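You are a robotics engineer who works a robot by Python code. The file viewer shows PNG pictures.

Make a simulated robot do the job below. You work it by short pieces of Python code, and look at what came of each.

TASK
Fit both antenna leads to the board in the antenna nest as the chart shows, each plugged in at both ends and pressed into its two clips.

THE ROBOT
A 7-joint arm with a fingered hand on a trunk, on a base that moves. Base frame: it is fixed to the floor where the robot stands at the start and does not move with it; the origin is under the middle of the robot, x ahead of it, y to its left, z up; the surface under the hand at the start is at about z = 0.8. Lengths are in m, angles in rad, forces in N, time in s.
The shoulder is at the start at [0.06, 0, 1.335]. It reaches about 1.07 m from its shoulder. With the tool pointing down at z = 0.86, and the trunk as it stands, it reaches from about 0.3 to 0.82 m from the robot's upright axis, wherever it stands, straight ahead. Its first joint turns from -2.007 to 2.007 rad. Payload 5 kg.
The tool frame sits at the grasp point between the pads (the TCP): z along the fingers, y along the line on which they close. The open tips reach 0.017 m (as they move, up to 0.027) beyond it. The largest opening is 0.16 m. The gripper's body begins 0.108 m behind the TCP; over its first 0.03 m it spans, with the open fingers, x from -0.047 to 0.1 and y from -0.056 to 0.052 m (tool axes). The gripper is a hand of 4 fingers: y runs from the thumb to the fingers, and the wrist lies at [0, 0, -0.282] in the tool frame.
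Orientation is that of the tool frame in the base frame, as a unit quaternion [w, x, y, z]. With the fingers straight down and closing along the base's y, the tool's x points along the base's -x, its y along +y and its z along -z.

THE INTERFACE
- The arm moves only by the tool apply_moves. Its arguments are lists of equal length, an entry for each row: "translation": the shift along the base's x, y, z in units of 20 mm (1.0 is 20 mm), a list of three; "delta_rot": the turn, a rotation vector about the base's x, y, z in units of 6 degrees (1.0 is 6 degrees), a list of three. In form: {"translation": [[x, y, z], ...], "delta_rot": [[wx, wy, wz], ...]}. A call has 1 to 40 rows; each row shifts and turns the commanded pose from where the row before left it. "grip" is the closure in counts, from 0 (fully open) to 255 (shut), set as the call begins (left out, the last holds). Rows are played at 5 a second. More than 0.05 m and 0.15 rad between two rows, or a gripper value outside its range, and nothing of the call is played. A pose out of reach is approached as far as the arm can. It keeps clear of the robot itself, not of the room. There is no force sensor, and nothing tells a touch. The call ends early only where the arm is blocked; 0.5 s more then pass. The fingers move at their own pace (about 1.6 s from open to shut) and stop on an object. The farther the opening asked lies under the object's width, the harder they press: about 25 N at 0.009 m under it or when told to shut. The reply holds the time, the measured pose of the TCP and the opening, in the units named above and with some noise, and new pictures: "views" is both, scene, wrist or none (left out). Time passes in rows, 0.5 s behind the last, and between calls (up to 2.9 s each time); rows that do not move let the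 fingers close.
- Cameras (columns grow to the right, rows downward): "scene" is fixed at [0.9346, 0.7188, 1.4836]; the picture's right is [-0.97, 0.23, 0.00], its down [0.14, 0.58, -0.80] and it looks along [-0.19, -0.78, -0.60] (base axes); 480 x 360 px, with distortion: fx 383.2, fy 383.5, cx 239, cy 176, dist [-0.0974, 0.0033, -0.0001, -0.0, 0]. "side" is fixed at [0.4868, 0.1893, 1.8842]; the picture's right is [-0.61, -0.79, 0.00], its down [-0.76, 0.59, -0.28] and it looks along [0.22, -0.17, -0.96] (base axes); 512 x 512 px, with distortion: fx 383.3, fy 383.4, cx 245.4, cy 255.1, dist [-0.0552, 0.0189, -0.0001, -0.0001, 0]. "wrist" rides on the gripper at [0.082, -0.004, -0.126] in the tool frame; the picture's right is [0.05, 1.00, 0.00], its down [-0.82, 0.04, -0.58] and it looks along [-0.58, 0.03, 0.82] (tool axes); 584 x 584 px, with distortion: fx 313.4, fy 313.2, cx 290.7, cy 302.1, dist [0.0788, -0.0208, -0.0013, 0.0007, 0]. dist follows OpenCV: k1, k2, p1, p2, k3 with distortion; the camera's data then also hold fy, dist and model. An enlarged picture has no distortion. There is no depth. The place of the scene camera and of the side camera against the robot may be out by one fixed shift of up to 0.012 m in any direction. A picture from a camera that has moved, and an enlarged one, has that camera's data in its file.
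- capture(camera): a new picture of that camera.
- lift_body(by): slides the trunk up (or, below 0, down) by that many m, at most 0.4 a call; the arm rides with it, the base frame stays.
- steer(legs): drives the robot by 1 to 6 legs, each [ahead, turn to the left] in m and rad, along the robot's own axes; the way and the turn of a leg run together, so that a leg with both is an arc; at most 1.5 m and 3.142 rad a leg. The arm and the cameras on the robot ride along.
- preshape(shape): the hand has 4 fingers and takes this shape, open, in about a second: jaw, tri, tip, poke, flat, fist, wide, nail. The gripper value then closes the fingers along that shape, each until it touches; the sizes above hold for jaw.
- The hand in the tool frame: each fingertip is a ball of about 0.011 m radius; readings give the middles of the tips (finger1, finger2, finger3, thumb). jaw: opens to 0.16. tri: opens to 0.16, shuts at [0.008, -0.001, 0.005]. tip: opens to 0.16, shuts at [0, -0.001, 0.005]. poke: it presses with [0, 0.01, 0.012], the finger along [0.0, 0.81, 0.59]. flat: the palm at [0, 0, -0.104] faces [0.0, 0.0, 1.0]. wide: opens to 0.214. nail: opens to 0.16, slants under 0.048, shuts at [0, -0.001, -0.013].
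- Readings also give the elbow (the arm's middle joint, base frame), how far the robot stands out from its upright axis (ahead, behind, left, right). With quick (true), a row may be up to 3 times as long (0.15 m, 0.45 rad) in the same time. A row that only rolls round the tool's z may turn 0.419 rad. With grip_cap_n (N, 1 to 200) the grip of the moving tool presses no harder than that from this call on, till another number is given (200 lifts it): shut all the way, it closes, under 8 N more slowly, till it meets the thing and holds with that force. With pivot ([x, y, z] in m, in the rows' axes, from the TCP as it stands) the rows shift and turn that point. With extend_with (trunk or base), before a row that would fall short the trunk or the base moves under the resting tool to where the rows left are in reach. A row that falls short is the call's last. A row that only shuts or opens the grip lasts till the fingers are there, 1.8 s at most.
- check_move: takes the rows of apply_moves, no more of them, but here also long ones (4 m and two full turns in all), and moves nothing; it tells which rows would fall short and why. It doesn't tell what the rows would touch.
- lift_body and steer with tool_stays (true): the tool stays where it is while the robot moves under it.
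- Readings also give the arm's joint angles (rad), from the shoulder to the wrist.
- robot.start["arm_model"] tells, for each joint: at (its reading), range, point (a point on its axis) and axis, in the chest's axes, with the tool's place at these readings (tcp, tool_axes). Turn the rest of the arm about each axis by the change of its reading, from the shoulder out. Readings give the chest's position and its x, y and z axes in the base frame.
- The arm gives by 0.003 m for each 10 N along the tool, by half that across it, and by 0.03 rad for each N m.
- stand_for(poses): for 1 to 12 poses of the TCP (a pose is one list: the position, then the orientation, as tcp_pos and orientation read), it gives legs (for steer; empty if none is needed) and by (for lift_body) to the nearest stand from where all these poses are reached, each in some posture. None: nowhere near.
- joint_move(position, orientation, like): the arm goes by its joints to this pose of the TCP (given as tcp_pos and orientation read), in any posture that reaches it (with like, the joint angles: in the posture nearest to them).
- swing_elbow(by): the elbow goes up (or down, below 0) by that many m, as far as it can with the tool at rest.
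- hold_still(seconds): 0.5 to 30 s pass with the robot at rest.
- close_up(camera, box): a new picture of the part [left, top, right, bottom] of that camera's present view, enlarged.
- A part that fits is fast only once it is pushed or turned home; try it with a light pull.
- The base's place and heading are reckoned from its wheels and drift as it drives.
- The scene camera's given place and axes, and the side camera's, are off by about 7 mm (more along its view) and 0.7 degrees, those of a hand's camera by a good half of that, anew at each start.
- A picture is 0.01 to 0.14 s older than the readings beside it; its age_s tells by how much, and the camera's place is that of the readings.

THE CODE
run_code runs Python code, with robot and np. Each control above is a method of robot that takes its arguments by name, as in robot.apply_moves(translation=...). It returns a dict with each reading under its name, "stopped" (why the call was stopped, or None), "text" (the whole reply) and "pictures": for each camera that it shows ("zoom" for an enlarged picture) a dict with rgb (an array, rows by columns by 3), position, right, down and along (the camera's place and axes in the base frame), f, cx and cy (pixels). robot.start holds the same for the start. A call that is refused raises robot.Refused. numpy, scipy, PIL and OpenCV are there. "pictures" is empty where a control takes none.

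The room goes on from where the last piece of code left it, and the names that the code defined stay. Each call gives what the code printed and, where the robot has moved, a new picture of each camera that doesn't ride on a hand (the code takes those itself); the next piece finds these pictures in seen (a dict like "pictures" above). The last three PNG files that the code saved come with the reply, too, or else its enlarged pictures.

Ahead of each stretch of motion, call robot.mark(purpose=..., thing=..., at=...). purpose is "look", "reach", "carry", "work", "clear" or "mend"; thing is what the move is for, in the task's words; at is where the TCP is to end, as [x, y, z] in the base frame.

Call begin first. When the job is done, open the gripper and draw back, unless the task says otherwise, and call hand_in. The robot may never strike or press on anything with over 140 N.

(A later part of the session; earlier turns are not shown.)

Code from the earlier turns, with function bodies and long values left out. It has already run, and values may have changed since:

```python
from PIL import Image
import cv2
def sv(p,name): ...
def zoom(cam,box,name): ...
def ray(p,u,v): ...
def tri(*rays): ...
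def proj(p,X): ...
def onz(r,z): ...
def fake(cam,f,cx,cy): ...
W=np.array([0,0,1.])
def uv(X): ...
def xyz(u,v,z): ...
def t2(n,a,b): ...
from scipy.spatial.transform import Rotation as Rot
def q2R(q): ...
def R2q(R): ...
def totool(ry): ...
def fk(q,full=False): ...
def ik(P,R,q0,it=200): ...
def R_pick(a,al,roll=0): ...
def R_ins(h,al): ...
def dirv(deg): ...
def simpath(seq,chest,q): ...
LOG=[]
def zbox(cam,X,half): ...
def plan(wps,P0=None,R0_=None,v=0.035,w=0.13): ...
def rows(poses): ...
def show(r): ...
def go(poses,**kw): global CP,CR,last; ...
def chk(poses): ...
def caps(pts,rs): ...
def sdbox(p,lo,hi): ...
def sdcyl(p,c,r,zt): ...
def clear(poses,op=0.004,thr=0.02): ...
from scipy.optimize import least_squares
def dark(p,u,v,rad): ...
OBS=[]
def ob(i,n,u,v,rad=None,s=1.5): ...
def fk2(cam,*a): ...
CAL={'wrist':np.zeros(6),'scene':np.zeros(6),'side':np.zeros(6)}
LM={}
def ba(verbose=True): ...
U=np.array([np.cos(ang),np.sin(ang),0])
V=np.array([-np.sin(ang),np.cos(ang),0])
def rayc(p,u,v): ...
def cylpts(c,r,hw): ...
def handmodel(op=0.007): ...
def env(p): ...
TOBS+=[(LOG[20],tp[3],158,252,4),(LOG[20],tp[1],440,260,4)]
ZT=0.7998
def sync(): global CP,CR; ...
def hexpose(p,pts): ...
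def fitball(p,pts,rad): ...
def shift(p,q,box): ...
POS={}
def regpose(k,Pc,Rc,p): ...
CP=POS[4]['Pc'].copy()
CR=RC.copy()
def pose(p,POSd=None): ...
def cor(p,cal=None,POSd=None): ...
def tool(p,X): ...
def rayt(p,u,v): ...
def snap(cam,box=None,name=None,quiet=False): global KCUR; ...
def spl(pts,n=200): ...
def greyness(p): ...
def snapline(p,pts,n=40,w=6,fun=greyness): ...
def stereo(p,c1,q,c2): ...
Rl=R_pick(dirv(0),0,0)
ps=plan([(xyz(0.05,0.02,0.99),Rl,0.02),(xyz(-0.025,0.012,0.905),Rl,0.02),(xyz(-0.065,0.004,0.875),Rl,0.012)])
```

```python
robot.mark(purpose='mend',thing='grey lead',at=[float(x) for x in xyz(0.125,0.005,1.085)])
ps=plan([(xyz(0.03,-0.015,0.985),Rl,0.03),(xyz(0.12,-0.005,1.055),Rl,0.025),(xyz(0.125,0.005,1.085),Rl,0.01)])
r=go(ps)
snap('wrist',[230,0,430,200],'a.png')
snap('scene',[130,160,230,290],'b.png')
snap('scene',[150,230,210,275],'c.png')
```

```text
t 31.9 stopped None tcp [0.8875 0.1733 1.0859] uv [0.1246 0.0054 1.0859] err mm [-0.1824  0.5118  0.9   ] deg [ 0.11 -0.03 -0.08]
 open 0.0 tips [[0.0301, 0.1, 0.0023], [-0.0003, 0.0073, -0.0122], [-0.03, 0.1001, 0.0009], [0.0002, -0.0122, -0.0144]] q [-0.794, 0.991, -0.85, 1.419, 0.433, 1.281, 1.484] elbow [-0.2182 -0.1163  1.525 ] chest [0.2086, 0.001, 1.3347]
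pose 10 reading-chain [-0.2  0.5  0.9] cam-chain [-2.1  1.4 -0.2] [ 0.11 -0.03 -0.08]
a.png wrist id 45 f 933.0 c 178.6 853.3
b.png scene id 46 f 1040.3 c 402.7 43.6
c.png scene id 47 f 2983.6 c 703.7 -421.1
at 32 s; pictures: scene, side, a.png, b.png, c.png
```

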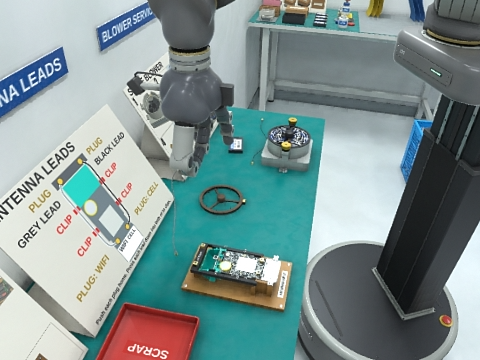

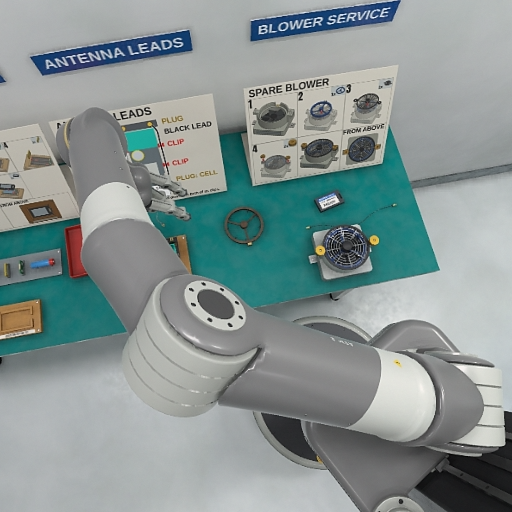

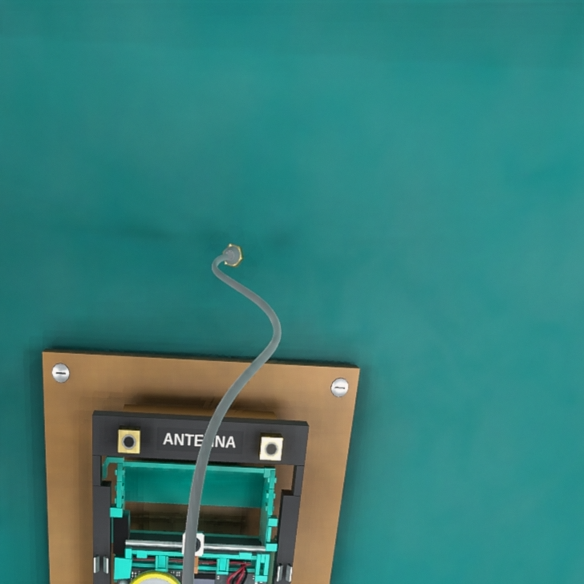

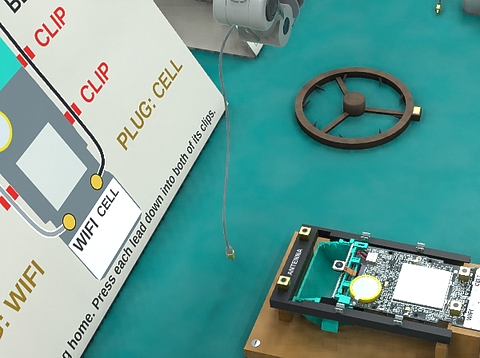

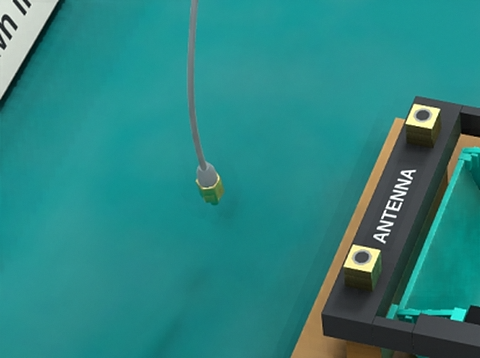

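```python
def ba(verbose=True):
    names=sorted({o[1] for o in OBS});ks=sorted({o[0]['k'] for o in OBS if o[0]['cam']=='wrist'}|{o[0]['k'] for o in TOBS})
    X0=[LM[n] if n in LM else tri(*[ray(cor(o[0]),o[2],o[3]) for o in OBS if o[1]==n])[0] for n in names]
    nk=len(ks)
    def unpack(x): return {k:x[6*i:6*i+6] for i,k in enumerate(('wrist','scene','side'))},dict(zip(ks,x[18:18+6*nk].reshape(-1,6))),dict(zip(names,x[18+6*nk:].reshape(-1,3)))
    def f(x):
        cal,PD,L=unpack(x);res=[];cc={}
        for p,n,u,v,s in OBS:
            q=cc.get(id(p)) or cc.setdefault(id(p),cor(p,cal,PD))
            res+=list((proj(q,L[n])-[u,v])/s)
        for p,t,u,v,s in TOBS:
            q=cor(p,cal,PD);P,R=pose(p,PD);X=P+R@t;d=np.linalg.norm(X-q['position'])
            res+=list((proj(q,X)-[u,v])/np.hypot(s,p['f']*0.0007/d))
        res+=list(cal['wrist']/np.r_[[0.004]*3,[0.007]*3])
        for k in('scene','side'): res+=list(cal[k]/np.r_[[0.012]*3,[0.012]*3])
        for k in ks: res+=list(PD[k]/np.r_[[0.0006]*3,[0.002]*3])
        return np.array(res)
    s=least_squares(f,np.r_[CAL['wrist'],CAL['scene'],CAL['side'],np.ravel([POS[k]['d'] for k in ks]),np.ravel(X0)],x_scale=0.001,loss='soft_l1',f_scale=2,max_nfev=25)
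    cal,PD,L=unpack(s.x);CAL.update(cal);LM.update(L)
    for k in ks: POS[k]['d']=PD[k]
    sd=np.sqrt(np.diag(np.linalg.inv(s.jac.T@s.jac)));rs=f(s.x)
    print('rms',np.sqrt((rs**2).mean()).round(2),{k:(v*1000).round(1) for k,v in cal.items()},'sd wrist',(sd[:6]*1000).round(1))
    for k in ks: print(' pose',k,'est-chain mm',((POS[k]['P']+PD[k][:3]-POS[k]['Pc'])*1000).round(1),'mrad',(Rot.from_matrix(pose({'k':k})[1]@POS[k]['Rc'].T).as_rotvec()*1000).round(1))
    for i,n in enumerate(names):
        if verbose or n in('wifi','cell','antL','antR'): print(n,L[n],uv(L[n]),(sd[18+6*nk+3*i:21+6*nk+3*i]*1000).round(1))
    for i,o in enumerate(OBS+TOBS):
        if np.abs(rs[2*i:2*i+2]).max()>2.5: print('bad',o[0].get('id'),o[1],rs[2*i:2*i+2])
ob(45,'antL',128,441,7);ob(45,'antR',271,449,7);ob(45,'sFL',60,373);ob(45,'sFR',339,387)
ob(43,'cell',243,337,s=1.5);ob(43,'clampR',327,534,s=2.5)
ob(42,'antL',111,195,6);ob(42,'antR',221,175,6);ob(42,'sFL',69,205);ob(42,'sFR',291,164)
ob(47,'antL',362,257,7);ob(47,'antR',423,115,7)
ba()
X,e=tri(rayc(LOG[45],233,255),rayc(LOG[47],209,186));print('hex',uv(X),e)
c1=snapline(LOG[46],[(232,28),(223,45),(222,70),(226,110),(228,150),(225,190),(224,220),(228,245)],14)
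c2=snapline(LOG[45],[(189,583),(192,520),(204,460),(222,410),(250,372),(274,345),(274,320),(250,295),(222,277),(216,265),(225,257)],60)
for x in stereo(LOG[46],c1,LOG[45],c2): print([uv(y) for y in x])
```

```text
rms 0.35 {'wrist': array([-0.9,  3.2, -4.3, -2.9, -5.1,  1.2]), 'scene': array([-6.9, 10.3,  9.3, -2. ,  4.5, -8.9]), 'side': array([4. , 9.3, 2.6, 1.1, 1.3, 5.9])} sd wrist [0.6 0.6 0.8 2.4 2.4 2.7]
 pose 0 est-chain mm [-0.1  0.1  0.2] mrad [-0.   0.2 -1.1]
 pose 1 est-chain mm [ 0.5 -0.3 -1.3] mrad [-1.9  0.9  0.2]
 pose 2 est-chain mm [-0.3  0.1  0.2] mrad [-0.7  0.9 -2.6]
 pose 9 est-chain mm [-0.9  0.6 -0. ] mrad [ 0.8 -0.1 -1.1]
 pose 10 est-chain mm [-0.6  0.5  0.3] mrad [ 0.6 -0.1 -1. ]
antL [0.9027 0.1891 0.8543] [0.1309 0.0263 0.8543] [0.6 0.6 1. ]
antR [0.8791 0.1429 0.8542] [ 0.131  -0.0256  0.8542] [0.5 0.5 1. ]
b1boot [ 0.6707 -0.2134  0.8051] [ 0.1077 -0.4376  0.8051] [1.  1.2 1.9]
b1tip [ 0.6797 -0.1941  0.8012] [ 0.107  -0.4164  0.8012] [1.  1.2 1.9]
b2boot [ 0.5733 -0.4512  0.7989] [ 0.1294 -0.6937  0.7989] [1.1 1.7 3.3]
b2tip [ 0.5658 -0.467   0.8032] [ 0.1299 -0.7112  0.8032] [1.2 1.9 3.5]
cam [0.8588 0.1829 0.8537] [0.0946 0.0009 0.8537] [0.6 0.6 1.1]
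cell [0.7666 0.2102 0.8537] [ 0.0002 -0.0168  0.8537] [0.6 0.5 1. ]
clampL [0.7654 0.2699 0.8487] [-0.0281  0.0357  0.8487] [0.8 0.8 1.5]
clampR [0.7332 0.2062 0.849 ] [-0.0278 -0.0357  0.849 ] [0.6 0.5 1. ]
gfboot [0.9445 0.0452 0.8035] [ 0.2337 -0.0827  0.8035] [0.7 0.7 1.5]
gftip [0.9625 0.0392 0.8034] [ 0.2525 -0.0799  0.8034] [0.7 0.7 1.5]
gnboot [0.7004 0.1276 0.8023] [-0.0212 -0.1205  0.8023] [0.6 0.5 1.1]
gntip [0.6825 0.1337 0.8024] [-0.0398 -0.1232  0.8024] [0.6 0.5 1.1]
knobL [ 0.5907 -0.1551  0.8872] [ 0.01   -0.4222  0.8872] [0.7 1.  1.4]
knobR [ 0.521  -0.292   0.8868] [ 0.0103 -0.5758  0.8868] [0.8 1.  1.9]
ring [0.7957 0.1841 0.8459] [ 0.038  -0.0268  0.8459] [0.5 0.5 1. ]
sFL [0.9291 0.2083 0.8105] [0.1457 0.0555 0.8105] [0.7 0.7 1.3]
sFR [0.8793 0.1105 0.8103] [ 0.1459 -0.0543  0.8103] [0.6 0.6 1.7]
sNL [0.7497 0.2996 0.8096] [-0.0556  0.055   0.8096] [0.9 0.9 1.5]
sNR [0.6997 0.2018 0.8096] [-0.0555 -0.0548  0.8096] [0.7 0.6 1.1]
wifi [0.782  0.2405 0.8538] [0.0001 0.0172 0.8538] [0.6 0.6 1. ]
hex [ 0.1889 -0.0078  0.8286] [0.0005307176556044096, 0.000530717655604314]
[array([0.1606, 0.0075, 1.0721])]
[array([0.167 , 0.006 , 1.0567])]
[array([0.1721, 0.0037, 1.0401])]
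[array([0.1746, 0.0003, 1.022 ])]
[array([ 0.1825, -0.0104,  0.9965])]
[array([ 0.1829, -0.0115,  0.98  ])]
[array([ 0.1808, -0.0132,  0.9632])]
[array([ 0.182 , -0.0127,  0.9466])]
[array([ 0.1831, -0.0108,  0.9311])]
[array([ 0.1844, -0.0075,  0.9164])]
[array([ 0.1855, -0.0037,  0.9019])]
[array([ 0.1867, -0.0006,  0.8864])]
[]
[array([ 0.1871, -0.0017,  0.8475]), array([ 0.1879, -0.0033,  0.8456])]
at 32 s; pictures: none, as the robot has not moved
```

```python
robot.mark(purpose='carry',thing='grey lead',at=[float(x) for x in xyz(-0.085,0.008,0.88)])
ps=plan([(xyz(0.11,0.012,1.082),Rl,0.008),(xyz(0.07,0.014,1.074),Rl,0.011),(xyz(0.0,0.014,1.006),Rl,0.017),(xyz(-0.058,0.012,0.933),Rl,0.017),(xyz(-0.083,0.008,0.88),Rl,0.013)])
clear(ps)
r=go(ps)
snap('side',[135,210,220,295],'a.png')
snap('scene',[160,215,310,310],'b.png')
snap('scene',[165,230,235,285],'c.png')
```

```text
clear {}
t 37.9 stopped None tcp [0.7036 0.2725 0.8804] uv [-0.0843  0.0099  0.8804] err mm [-0.284   2.2893  0.4   ] deg [ 0.11 -0.03 -0.08]
 open 0.0 tips [[0.0301, 0.1, 0.0023], [-0.0003, 0.0073, -0.0122], [-0.03, 0.1001, 0.0009], [0.0002, -0.0122, -0.0144]] q [-1.08, 1.124, -0.63, 1.82, 0.962, 0.723, 1.562] elbow [-0.3172 -0.0687  1.4708] chest [0.2076, 0.0012, 1.3345]
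pose 11 reading-chain [-0.3  2.3  0.4] cam-chain [-2.6  3.9 -0.1] [ 0.11 -0.03 -0.08]
a.png side id 48 f 2294.1 c 664.1 271.5
b.png scene id 49 f 1206.2 c 252.9 -96.5
c.png scene id 50 f 2446.7 c 491.9 -345.4
at 38 s; pictures: scene, side, a.png, b.png, c.png
```

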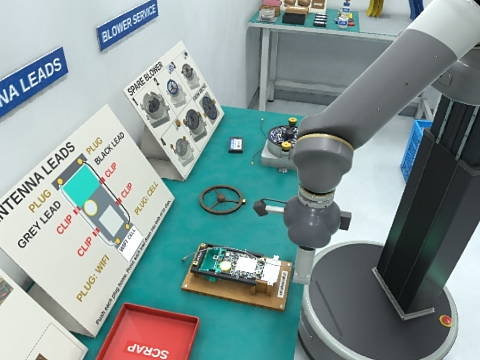

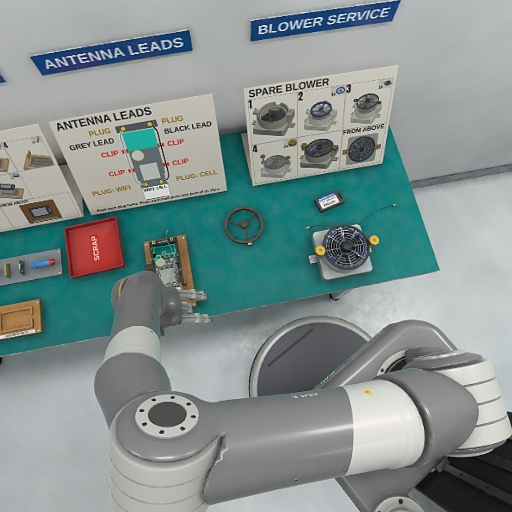

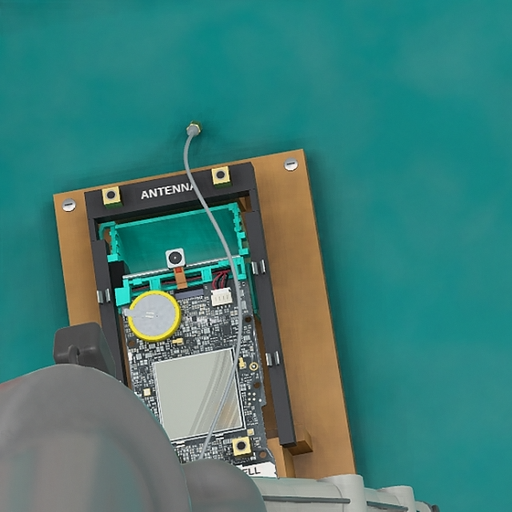

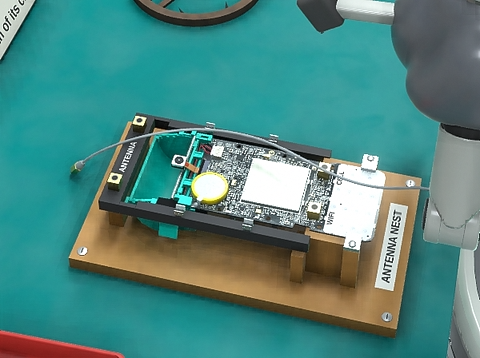

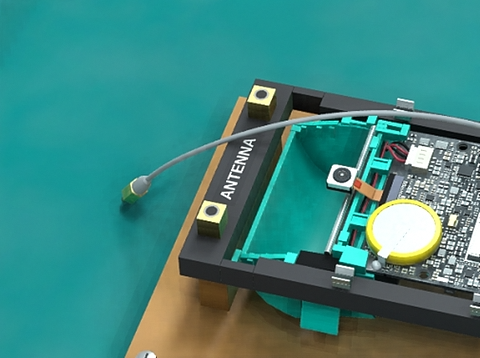

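```python
c1=snapline(LOG[49],[(84,161),(100,151),(135,139),(165,132),(200,129),(235,133),(270,143),(305,160),(335,175),(370,186),(400,188),(425,189)],24,4)
c2=snapline(LOG[48],[(190,137),(186,155),(192,180),(208,213),(226,247),(236,285),(239,330),(232,375),(216,415),(206,455)],60,4)
for x in stereo(LOG[49],c1,LOG[48],c2): print([uv(y) for y in x])
snap('side',[153,218,183,248],'a.png')
snap('scene',[170,245,202,269],'b.png')
```

```text
[]
[array([ 0.1573, -0.0088,  0.8329])]
[array([ 0.1463, -0.0085,  0.8427])]
[array([ 0.136 , -0.01  ,  0.8497])]
[array([ 0.1259, -0.0129,  0.8531])]
[array([ 0.1163, -0.0166,  0.8563])]
[array([ 0.1062, -0.0201,  0.8566])]
[array([ 0.0961, -0.023 ,  0.8576])]
[array([ 0.0859, -0.0251,  0.8584])]
[array([ 0.0753, -0.0262,  0.8589])]
[array([ 0.0643, -0.0254,  0.8605])]
[array([ 0.0536, -0.0249,  0.8606])]
[array([ 0.0427, -0.0221,  0.8621])]
[array([ 0.032 , -0.0183,  0.863 ])]
[array([ 0.0216, -0.0129,  0.8653])]
[array([ 0.0114, -0.0076,  0.8668])]
[array([ 0.0012, -0.0037,  0.8682])]
[]
[]
[]
[]
[]
[]
[]
a.png side id 51 f 5654.8 c 1400.9 582.9
b.png scene id 52 f 5487.6 c 1004.7 -988.3
at 38 s; pictures: a.png, b.png
```

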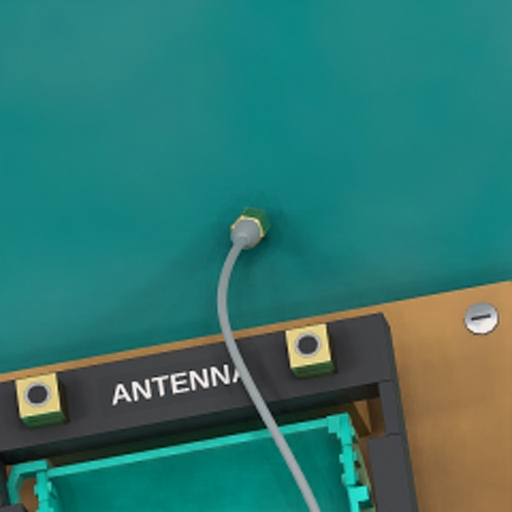

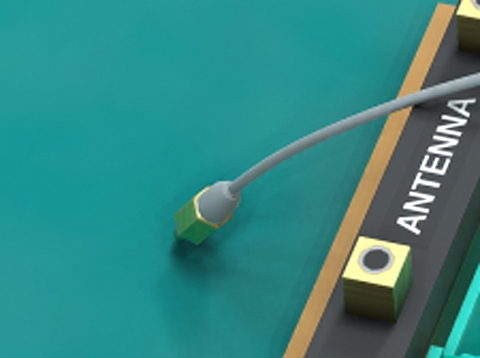

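```python
# plug model: s along the axis from the hexagon's front face (pin at +), hexagon radius 3.5 mm
HL,HRAD,PINL,PINR,BOOT=0.007,0.0035,0.005,0.00125,0.0063
def plug_lines(F,a,n):
    a=a/np.linalg.norm(a);n=n-a*(n@a);n/=np.linalg.norm(n);b=np.cross(a,n);L=[]
    cs=[HRAD*(np.cos(t)*n+np.sin(t)*b) for t in np.arange(6)*np.pi/3+np.pi/6]
    for i in range(6):
        L+=[(F+cs[i],F+cs[(i+1)%6]),(F-a*HL+cs[i],F-a*HL+cs[(i+1)%6]),(F+cs[i],F-a*HL+cs[i])]
    L+=[(F+a*PINL,F-a*(HL+BOOT))]
    return L
def overlay(p,lines,name,sc=2,box=None):
    q=cor(p);im=cv2.resize(p['rgb'],None,fx=sc,fy=sc,interpolation=cv2.INTER_CUBIC)
    for A_,B_ in lines:
        a,b=(proj(q,A_)+0.5)*sc-0.5,(proj(q,B_)+0.5)*sc-0.5
        cv2.line(im,tuple(np.round(a*16).astype(int)),tuple(np.round(b*16).astype(int)),(255,0,0),1,cv2.LINE_AA,4)
    if box: im=im[box[1]*sc:box[3]*sc,box[0]*sc:box[2]*sc]
    if name: Image.fromarray(im).save(name)
    return im
def angs(a): return 'az %.1f droop %.1f'%(np.degrees(np.arctan2(a@V,a@U)),np.degrees(np.arcsin(-a[2]/np.linalg.norm(a))))
Bo=tri(rayc(LOG[51],241,243),rayc(LOG[52],230,189));Fr=tri(rayc(LOG[51],255,222),rayc(LOG[52],194,227));print(uv(Bo[0]),Bo[1],uv(Fr[0]),Fr[1])
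a=Fr[0]-Bo[0];print(np.linalg.norm(a),angs(a));a/=np.linalg.norm(a)
L=plug_lines(Fr[0],a,W)
i1=overlay(LOG[51],L,None,4,[190,180,310,290]);i2=overlay(LOG[52],L,None,4,[150,160,270,270]);Image.fromarray(np.hstack([i1,i2])).save('a.png')
```

```text
[ 0.1689 -0.0104  0.817 ] [0.000533438327268435, 0.0005334383272679187] [ 0.177  -0.012   0.8045] [0.00011025533811793044, 0.00011025533811826751]
0.014951358496388891 az -11.0 droop 56.4
at 38 s; pictures: a.png
```

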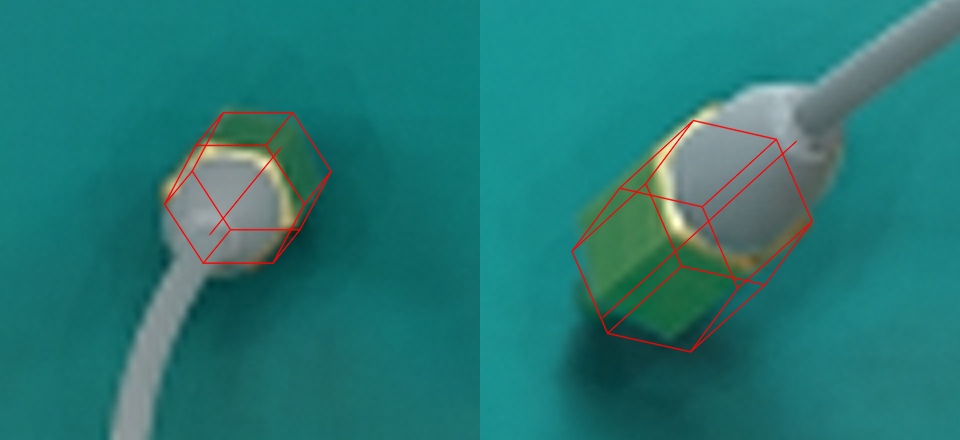

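```python
Rr=R_pick(dirv(0),20)
ps=plan([(xyz(-0.094,0.004,0.85),Rr,0.008)]);clear(ps)
r=go(ps)
snap('side',[153,218,183,248],'a.png')
snap('scene',[170,245,202,269],'b.png')
snap('scene',[160,215,320,320],'c.png')
```

```text
clear {}
t 39.7 stopped None tcp [0.6914 0.2734 0.85  ] uv [-0.0956  0.0052  0.85  ] err mm [-0.8695  1.7393  0.    ] deg [ 0.22 -0.08 -0.23]
 open 0.0 tips [[0.0301, 0.1, 0.0023], [-0.0003, 0.0073, -0.0122], [-0.03, 0.1001, 0.0009], [0.0002, -0.0122, -0.0144]] q [-1.353, 1.23, -0.66, 1.923, 1.257, 0.318, 1.737] elbow [-0.4199 -0.0621  1.4313] chest [0.2088, -0.0002, 1.3318]
pose 12 reading-chain [-0.9  1.7  0. ] cam-chain [-1.   2.5  1. ] [ 0.22 -0.08 -0.23]
a.png side id 53 f 5654.8 c 1400.9 582.9
b.png scene id 54 f 5487.6 c 1004.7 -988.3
c.png scene id 55 f 1128.8 c 236.9 -94.3
at 40 s; pictures: scene, side, a.png, b.png, c.png
```

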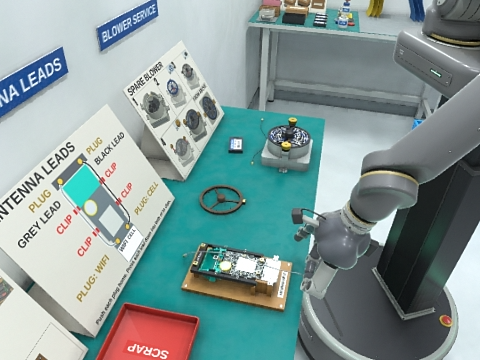

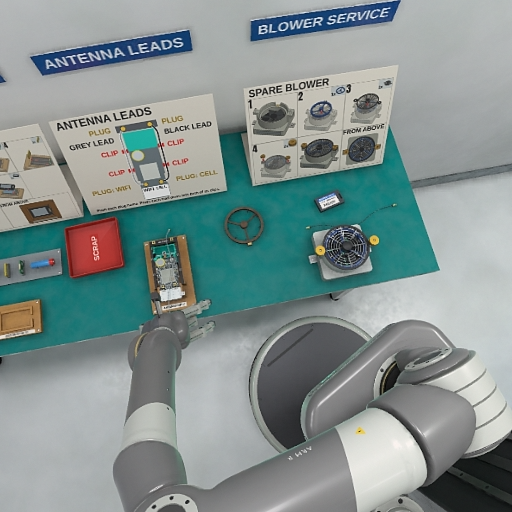

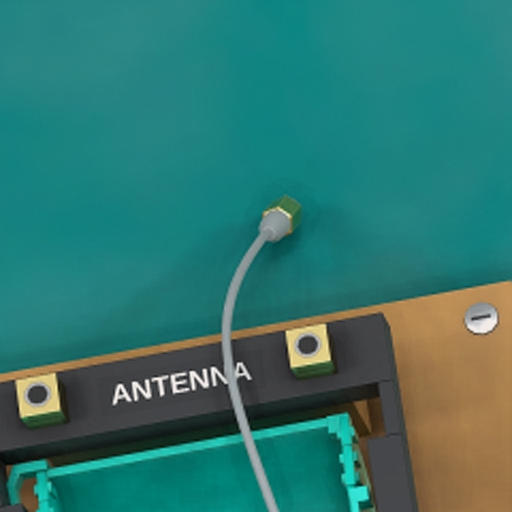

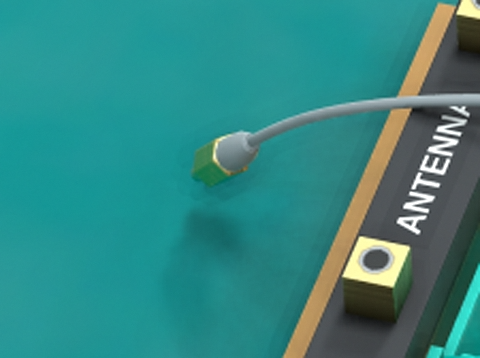

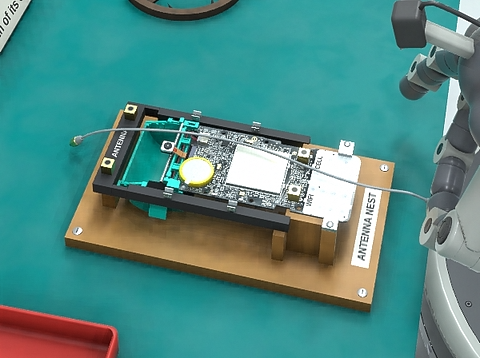

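```python
def plug2(pa,ba_,fa,pb,bb,fb):
    Bo=tri(rayc(pa,*ba_),rayc(pb,*bb));Fr=tri(rayc(pa,*fa),rayc(pb,*fb));a=Fr[0]-Bo[0]
    print('boot',uv(Bo[0]),round(Bo[1][0],4),'front',uv(Fr[0]),round(Fr[1][0],4),'len',round(np.linalg.norm(a),4),angs(a))
    return Fr[0],a/np.linalg.norm(a)
plug2(LOG[53],(267,234),(287,210),LOG[54],(247,143),(209,167))
c1=snapline(LOG[55],[(86,135),(100,131),(130,129),(165,129),(200,132),(240,139),(275,150),(310,165),(345,179),(385,189),(428,199)],24,4)
snap('side',[130,220,235,325],'a.png')
```

```text
boot [ 0.1681 -0.0163  0.8212] 0.0005 front [ 0.1765 -0.0194  0.8101] 0.0002 len 0.0143 az -20.0 droop 51.1
a.png side id 56 f 1855.5 c 562.3 171.0
at 40 s; pictures: a.png
```

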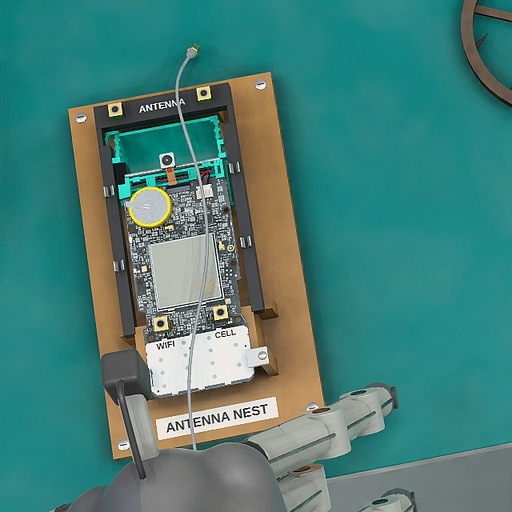

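```python
r=go(plan([(xyz(-0.100,0.004,0.845),Rr,0.005)]))
robot.mark(purpose='clear',thing='grey lead',at=[float(x) for x in xyz(-0.09,0,0.93)])
r=go([(CP.copy(),CR.copy())],grip=215)
r=go(plan([(xyz(-0.085,0.0,0.93),R_pick(dirv(0),12),0.025)]))
snap('side',[130,215,240,325],'a.png')
snap('scene',[160,215,320,320],'b.png')
snap('scene',[170,245,202,269],'c.png')
```

```text
t 41.1 stopped None tcp [0.6865 0.2754 0.8463] uv [-0.1008  0.0047  0.8463] err mm [-0.4282  1.006   1.3   ] deg [ 0.2  -0.08 -0.12]
 open 0.0 tips [[0.0301, 0.1, 0.0023], [-0.0003, 0.0073, -0.0122], [-0.03, 0.1001, 0.0009], [0.0002, -0.0122, -0.0144]] q [-1.361, 1.239, -0.654, 1.92, 1.264, 0.312, 1.745] elbow [-0.4201 -0.0621  1.4306] chest [0.2086, -0.0001, 1.3318]
t 42.8 stopped None tcp [0.6865 0.2751 0.8463] uv [-0.1007  0.0044  0.8463] err mm [-0.4282  0.706   1.3   ] deg [ 0.22 -0.08 -0.23]
 open 0.0245 tips [[0.0297, 0.1254, -0.0149], [-0.0005, 0.0228, -0.011], [-0.0302, 0.1242, -0.0146], [0.0001, -0.0248, -0.0135]] q [-1.36, 1.239, -0.654, 1.92, 1.264, 0.314, 1.745] elbow [-0.4201 -0.0621  1.4306] chest [0.2086, -0.0001, 1.3318]
t 44.0 stopped None tcp [0.6984 0.2661 0.9308] uv [-0.086   0.0018  0.9308] err mm [-0.0593  2.1     0.8   ] deg [-0.15  0.11 -0.01]
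 open 0.0246 tips [[0.0297, 0.1254, -0.0149], [-0.0005, 0.0228, -0.011], [-0.0297, 0.1227, -0.0129], [0.0001, -0.0248, -0.0135]] q [-1.307, 1.047, -0.763, 1.981, 1.009, 0.559, 1.681] elbow [-0.3938 -0.0841  1.5023] chest [0.2087, -0.0001, 1.3317]
pose 13 reading-chain [-0.1  2.1  0.8] cam-chain [-1.6  1.7  0.1] [-0.15  0.11 -0.01]
a.png side id 57 f 1771.3 c 536.8 186.5
b.png scene id 58 f 1128.8 c 236.9 -94.3
c.png scene id 59 f 5487.6 c 1004.7 -988.3
at 44 s; pictures: scene, side, a.png, b.png, c.png
```

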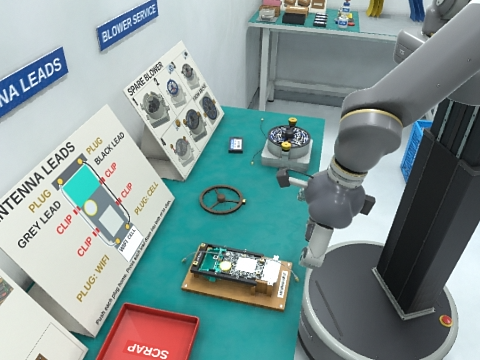

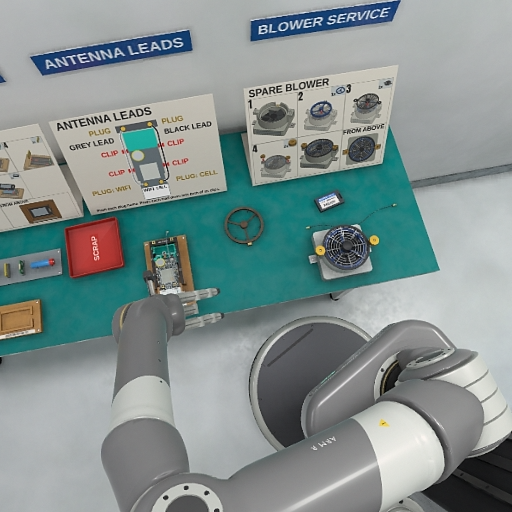

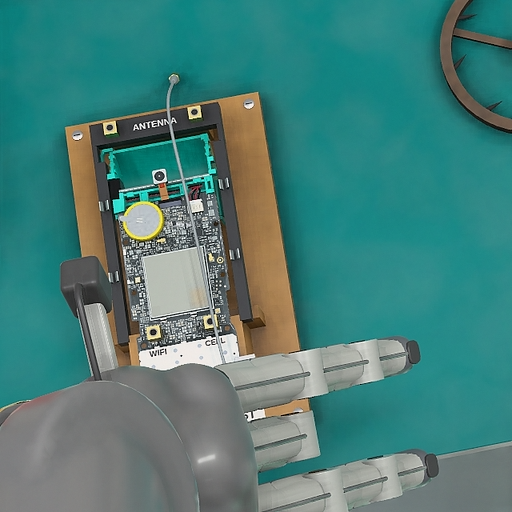

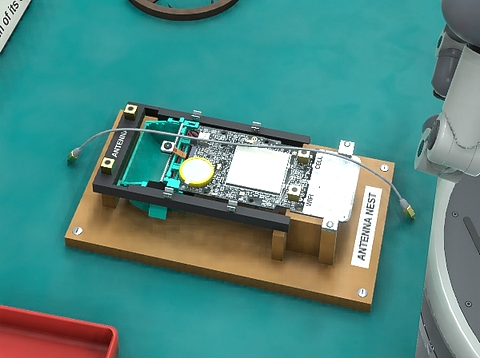

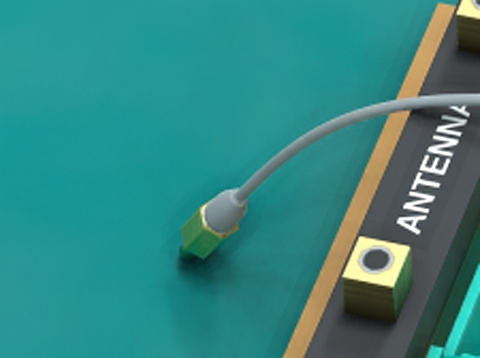

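```python
snap('side',[153,218,183,248],'a.png')
snap('scene',[279,264,311,288],'b.png')
snap('wrist',[220,100,400,280],'c.png')
```

```text
a.png side id 60 f 5654.8 c 1400.9 582.9
b.png scene id 61 f 5487.6 c -569.7 -1265.4
c.png wrist id 62 f 1025.1 c 230.2 648.6
at 44 s; pictures: a.png, b.png, c.png
```

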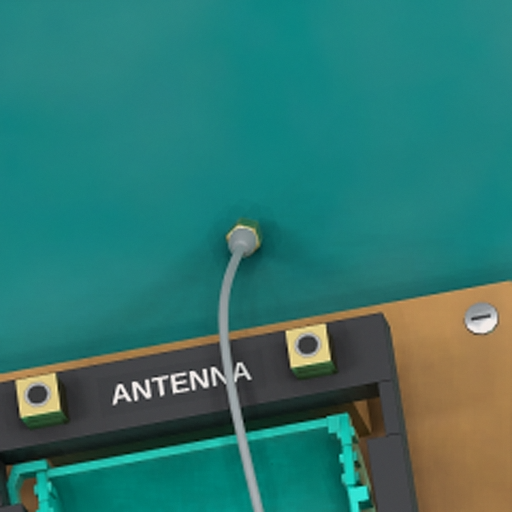

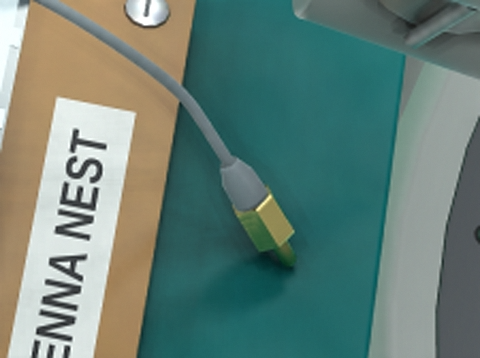

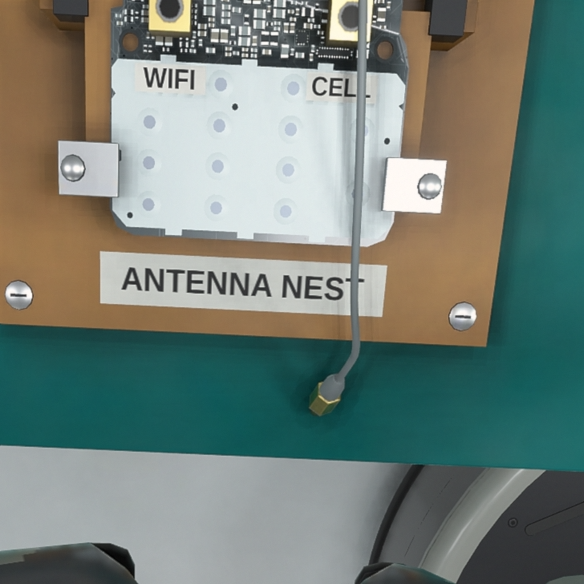

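```python
plug2(LOG[60],(240,247),(247,232),LOG[59],(239,197),(198,245))
plug2(LOG[61],(227,160),(276,239),LOG[62],(340,377),(321,405))
print('pin',uv(onz(rayc(LOG[61],291,265),ZT+0.0007)))
c1=snapline(LOG[58],[(82,148),(100,134),(130,129),(165,130),(200,133),(240,139),(275,144),(310,149),(345,156),(375,173),(399,197)],24,4)
c2=snapline(LOG[57],[(172,86),(168,105),(174,140),(186,190),(196,240),(207,290),(217,330),(224,362)],60,4)
for x in stereo(LOG[58],c1,LOG[57],c2): print([uv(y) for y in x],end=' ')
print()
c2=snapline(LOG[62],[(363,2),(360,100),(358,200),(355,290),(355,345),(350,365),(341,376)],60,6)
for x in stereo(LOG[58],c1,LOG[62],c2): print([uv(y) for y in x],end=' ')
```

```text
boot [ 0.1678 -0.01    0.8162] 0.0 front [ 0.1757 -0.0099  0.8031] 0.0001 len 0.0153 az 0.7 droop 59.1
boot [-0.071  -0.0255  0.8136] 0.0002 front [-0.08   -0.0226  0.8018] 0.0 len 0.0152 az 161.8 droop 51.4
pin [-0.0828 -0.0194  0.8005]
[] [array([ 0.1563, -0.0097,  0.8339])] [array([ 0.1449, -0.009 ,  0.8442])] [array([ 0.1335, -0.0092,  0.8482])] [array([ 0.1222, -0.0097,  0.8519])] [array([ 0.1112, -0.0105,  0.8523])] [array([ 0.1007, -0.0113,  0.8521])] [array([ 0.09  , -0.0134,  0.8567])] [array([ 0.0792, -0.0135,  0.8553])] [array([ 0.0688, -0.0154,  0.8547])] [array([ 0.0581, -0.0154,  0.8548])] [array([ 0.0477, -0.0161,  0.8551])] [array([ 0.037 , -0.0163,  0.856 ])] [array([ 0.0266, -0.0163,  0.8545])] [array([ 0.0164, -0.0174,  0.8534])] [array([ 0.0062, -0.02  ,  0.853 ])] [array([-0.0045, -0.0197,  0.8569])] [array([-0.0148, -0.0199,  0.8538])] [array([-0.025 , -0.0219,  0.8533])] [] [] [] [] [] 
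[] [] [] [] [] [] [] [] [] [] [] [] [] [] [] [] [array([-0.0046, -0.0191,  0.8575])] [array([-0.0148, -0.0195,  0.8542])] [array([-0.0251, -0.0216,  0.8537])] [array([-0.035 , -0.0226,  0.85  ])] [array([-0.0444, -0.0235,  0.8435])] [array([-0.0531, -0.0263,  0.8325])] [array([-0.0611, -0.0277,  0.821 ])] [array([-0.0701, -0.0256,  0.8161])]
at 44 s; pictures: none, as the robot has not moved
```

```python
SHAPE='tip'
Bf=xyz(0.1678,-0.0100,0.8162);af=np.cos(np.radians(59))*dirv(0.7)-np.sin(np.radians(59))*W
Rp=R_pick(dirv(0),0)
GC=np.array([0,-0.0009,0.0055])   # middle of the gap between the tip balls, tool frame
Xp=Bf+af*0.0055+0.0015*(np.sin(np.radians(59))*U+np.cos(np.radians(59))*W);print(uv(Xp))
Pp=Xp-Rp@GC;print(uv(Pp))
ps=plan([(xyz(0.10,-0.008,0.925),Rp),(Pp+W*0.06,Rp,0.025),(Pp+W*0.028,Rp,0.016)]);clear(ps+[(Pp,Rp)],0.02);chk(ps)
robot.mark(purpose='reach',thing='grey lead, far plug',at=[float(x) for x in Pp])
last=robot.preshape(shape='tip')
r=go(ps,grip=226,grip_cap_n=15)
snap('wrist',[200,170,380,350],'a.png')
snap('wrist',[245,200,341,296],'b.png')
snap('scene',[150,215,230,275],'c.png')
```

```text
[ 0.1719 -0.01    0.8123]
[ 0.1719 -0.0109  0.8178]
clear {('thtip', 'table'): (0.0013, 12), ('thtip', 'plate'): (0.0082, 12), ('ftip', 'table'): (0.0011, 12), ('ftip', 'plate'): (0.0097, 12), ('th', 'plate'): (0.0158, 12), ('f2', 'table'): (0.0189, 12), ('f2', 'plate'): (0.0133, 12)}
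every row is in reach
fingertips at the last pose, as now bent (base frame): [[0.891, 0.014, 0.862], [0.911, 0.118, 0.858], [0.839, 0.043, 0.86], [0.933, 0.161, 0.861]]
t 47.8 stopped None tcp [0.9222 0.1383 0.8472] uv [ 0.1714 -0.01    0.8472] err mm [-0.0225  1.0085  1.4419] deg [ 0.14  0.08 -0.08]
 open 0.0199 tips [[0.0306, 0.1226, -0.0115], [-0.0008, 0.0156, 0.0048], [-0.03, 0.1221, -0.0115], [-0.0002, -0.0235, 0.0043]] q [-0.599, 1.442, -0.724, 1.138, 0.709, 1.056, 1.482] elbow [-0.1371 -0.1043  1.3545] chest [0.2081, 0.0006, 1.3346]
pose 14 reading-chain [-0.   1.   1.4] cam-chain [0.1 3.4 0.3] [ 0.14  0.08 -0.08]
a.png wrist id 63 f 1024.7 c 294.2 426.6
b.png wrist id 64 f 1911.2 c 277.9 619.0
c.png scene id 65 f 2246.4 c 530.5 -228.6
at 48 s; pictures: scene, side, a.png, b.png, c.png
```

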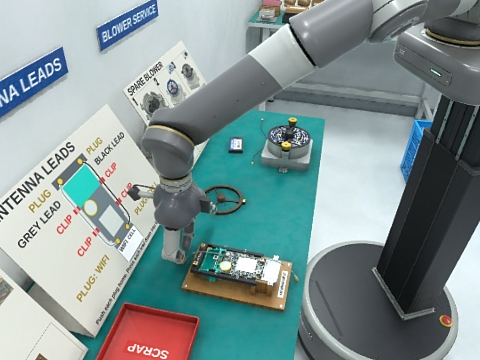

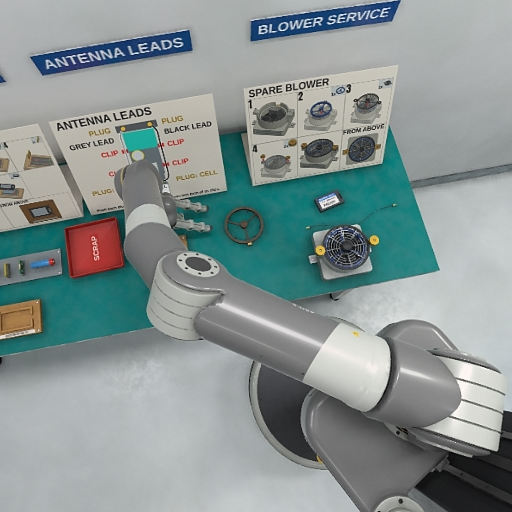

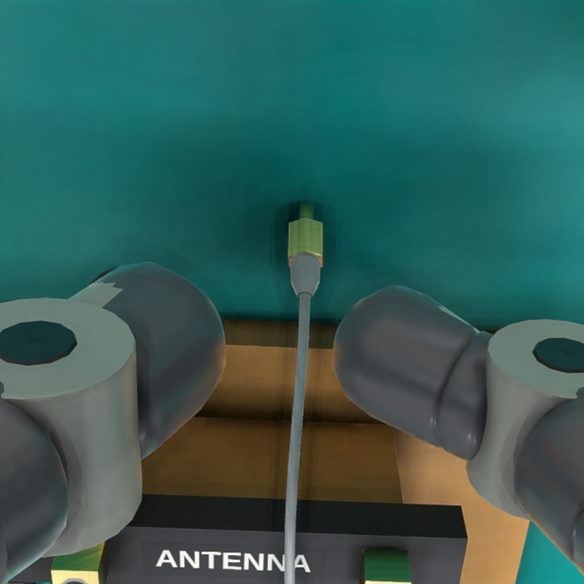

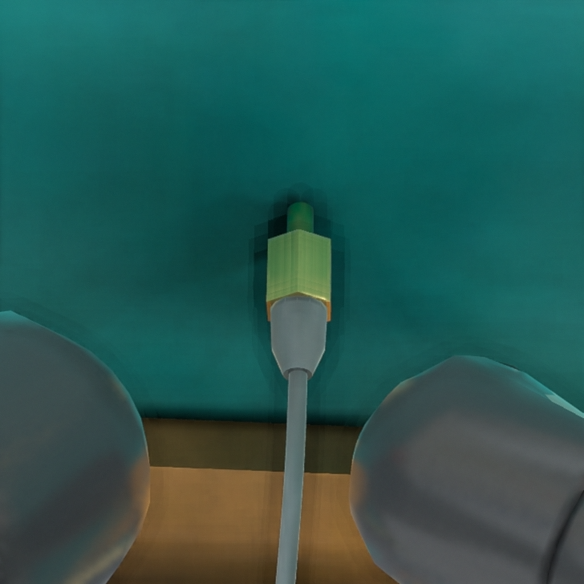

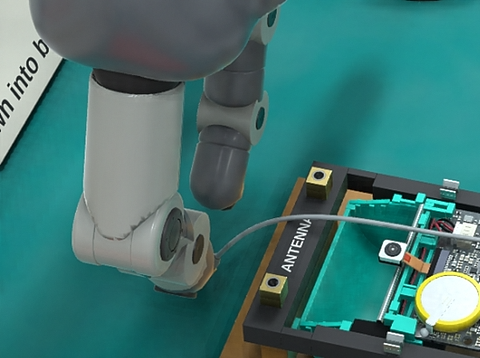

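```python
p=LOG[64]
Bo=tri(rayc(LOG[60],240,247),rayc(LOG[59],239,197),rayc(p,298,372));print(uv(Bo[0]),Bo[1],tool(p,Bo[0]))
Hr=tri(rayc(LOG[60],244,237),rayc(LOG[59],221,217),rayc(p,299,310));print(uv(Hr[0]),Hr[1],tool(p,Hr[0]))
Tp=tri(rayc(LOG[59],183,259),rayc(p,301,205));print(uv(Tp[0]),Tp[1],tool(p,Tp[0]))
print(angs(Tp[0]-Bo[0]),np.linalg.norm(Tp[0]-Bo[0]))
p=LOG[63]
print(fitball(p,[(150,263),(185,277),(210,303),(223,330),(225,355),(219,385),(205,408)],-0.012))
print(fitball(p,[(398,286),(372,294),(348,313),(336,338),(335,365),(345,392),(365,413)],0.010))
```

```text
[ 0.1679 -0.0101  0.8162] [0.00017377368584842965, 9.138826927438285e-05, 0.00024469427140672153] [-0.0036  0.0001  0.0299]
[ 0.1716 -0.0102  0.8106] [0.0003591032965839626, 0.00032846265338555737, 9.383185928621982e-05] [0.0001 0.0002 0.0355]
[ 0.1779 -0.0099  0.7996] [0.0005222221511614203, 0.0005222221511615688] [ 0.0064 -0.0002  0.0465]
az 1.6 droop 58.8 0.01940780153430198
(array([-0.0256,  0.0022,  0.0135]), np.float64(7.617222792794844e-05))
(array([0.0151, 0.0046, 0.0106]), np.float64(6.621411171149269e-05))
at 48 s; pictures: none, as the robot has not moved
```

```python
Pg=CP+CR@np.array([0.0013,0.0022,0.0298])
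r=go(plan([(Pg+W*0.008,CR,0.012),(Pg,CR,0.004)]))
snap('wrist',[245,215,341,311],'a.png')
for b in([60,300,160,480],[340,340,520,480]): print(shift(LOG[64],LOG[-1],b))
```

```text
t 49.1 stopped None tcp [0.9229 0.137  0.8192] uv [ 0.1727 -0.0108  0.8192] err mm [0.5224 2.2592 3.2419] deg [ 0.11 -0.03  0.03]
 open 0.0193 tips [[0.0303, 0.1245, -0.0147], [0.0007, 0.0201, 0.0061], [-0.0303, 0.1206, -0.0123], [0.0, -0.0218, 0.0037]] q [-0.579, 1.494, -0.709, 1.093, 0.728, 1.025, 1.496] elbow [-0.1298 -0.1063  1.3328] chest [0.2078, 0.0005, 1.3347]
pose 15 reading-chain [0.5 2.3 3.2] cam-chain [-1.5  3.5  1.8] [ 0.11 -0.03  0.03]
a.png wrist id 66 f 1911.2 c 277.9 528.7
(np.float32(139.3), np.float32(-185.4), 0.43)
(np.float32(63.1), np.float32(-96.0), 0.71)
at 49 s; pictures: scene, side, a.png
```

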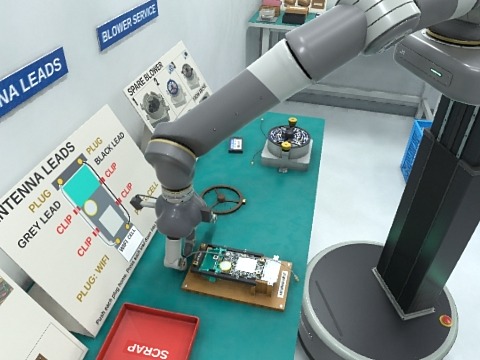

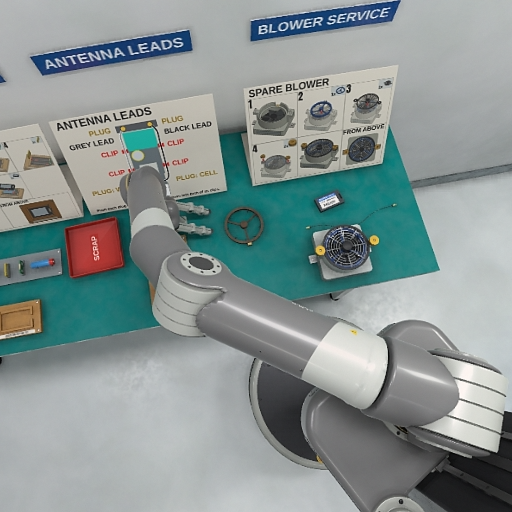

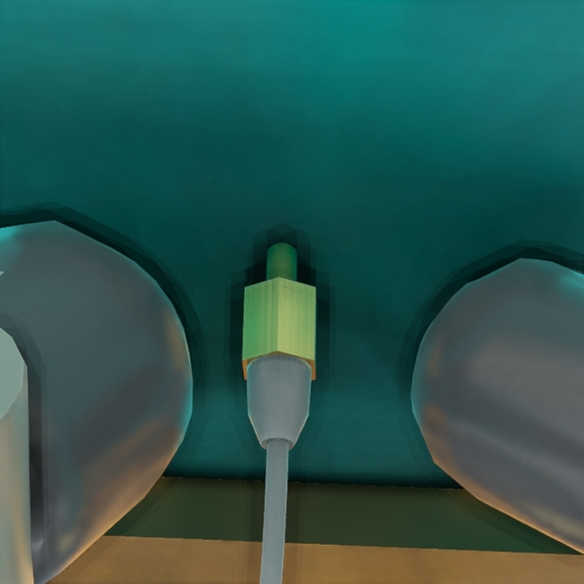

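```python
p=LOG[66]
for n,a,X in(('boot',(277,441),Bo[0]),('hexrear',(279,369),Hr[0]),('tip',(283,247),Tp[0])):
    print(n,tool(p,X),proj(cor(p),X),a)
print(fitball(p,[(55,221),(110,244),(160,289),(183,332),(192,378),(188,425),(165,472)],-0.012))
print(fitball(p,[(522,259),(470,278),(437,313),(417,350),(412,400),(420,435),(437,467)],0.010))
snap('scene',[160,235,210,275],'a.png')
snap('wrist',[245,215,341,311],'b.png')
```

```text
boot [-0.0047 -0.002   0.0008] [271.1135 458.8923] (277, 441)
hexrear [-0.0009 -0.0019  0.0064] [274.822  385.0066] (279, 369)
tip [ 0.0054 -0.0022  0.0174] [274.7115 256.2175] (283, 247)
(array([-0.0221,  0.0032,  0.0133]), np.float64(0.00010599378261552835))
(array([0.0205, 0.0062, 0.0109]), np.float64(0.00010342713948927572))
a.png scene id 67 f 3354.9 c 716.9 -517.4
b.png wrist id 68 f 1911.2 c 277.9 528.7
at 49 s; pictures: a.png, b.png
```

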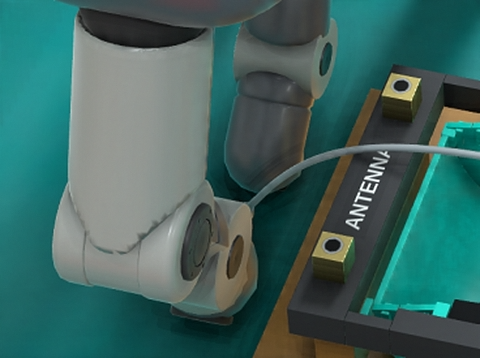

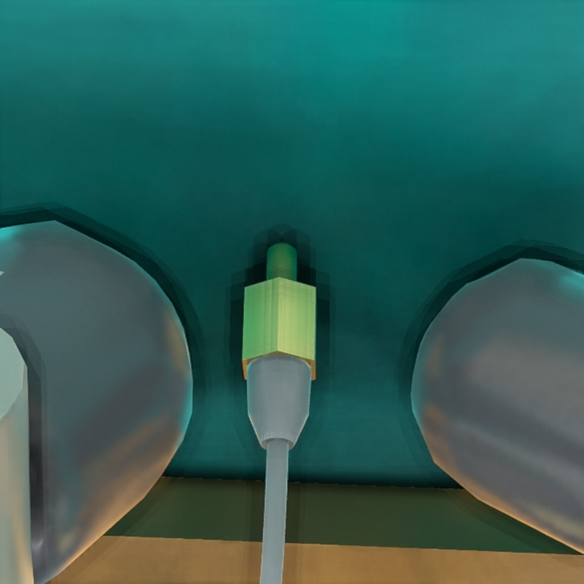

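```python
r=go(plan([(CP+CR@np.array([0,-0.0012,0.0016]),CR,0.004)]))
snap('wrist',[245,215,341,311],'a.png')
for b in([60,210,200,400],[400,250,540,420],[235,235,325,450]): print(shift(LOG[66],LOG[-1],b))
```

```text
t 49.8 stopped None tcp [0.9232 0.139  0.8191] uv [ 0.172  -0.0089  0.8191] err mm [0.2757 3.1909 4.7419] deg [ 0.28 -0.3  -0.08]
 open 0.0176 tips [[0.0303, 0.1245, -0.0147], [0.0007, 0.0201, 0.0061], [-0.0295, 0.1203, -0.0098], [-0.0003, -0.0215, 0.0037]] q [-0.578, 1.496, -0.707, 1.091, 0.73, 1.025, 1.496] elbow [-0.13   -0.1085  1.334 ] chest [0.2079, 0.0002, 1.3349]
pose 16 reading-chain [0.3 3.2 4.7] cam-chain [-2.6  1.7  2.9] [ 0.28 -0.3  -0.08]
a.png wrist id 69 f 1911.2 c 277.9 528.7
(np.float32(15.3), np.float32(-1.2), 1.0)
(np.float32(1.3), np.float32(0.1), 1.0)
(np.float32(14.9), np.float32(0.3), 1.0)
at 50 s; pictures: scene, side, a.png
```

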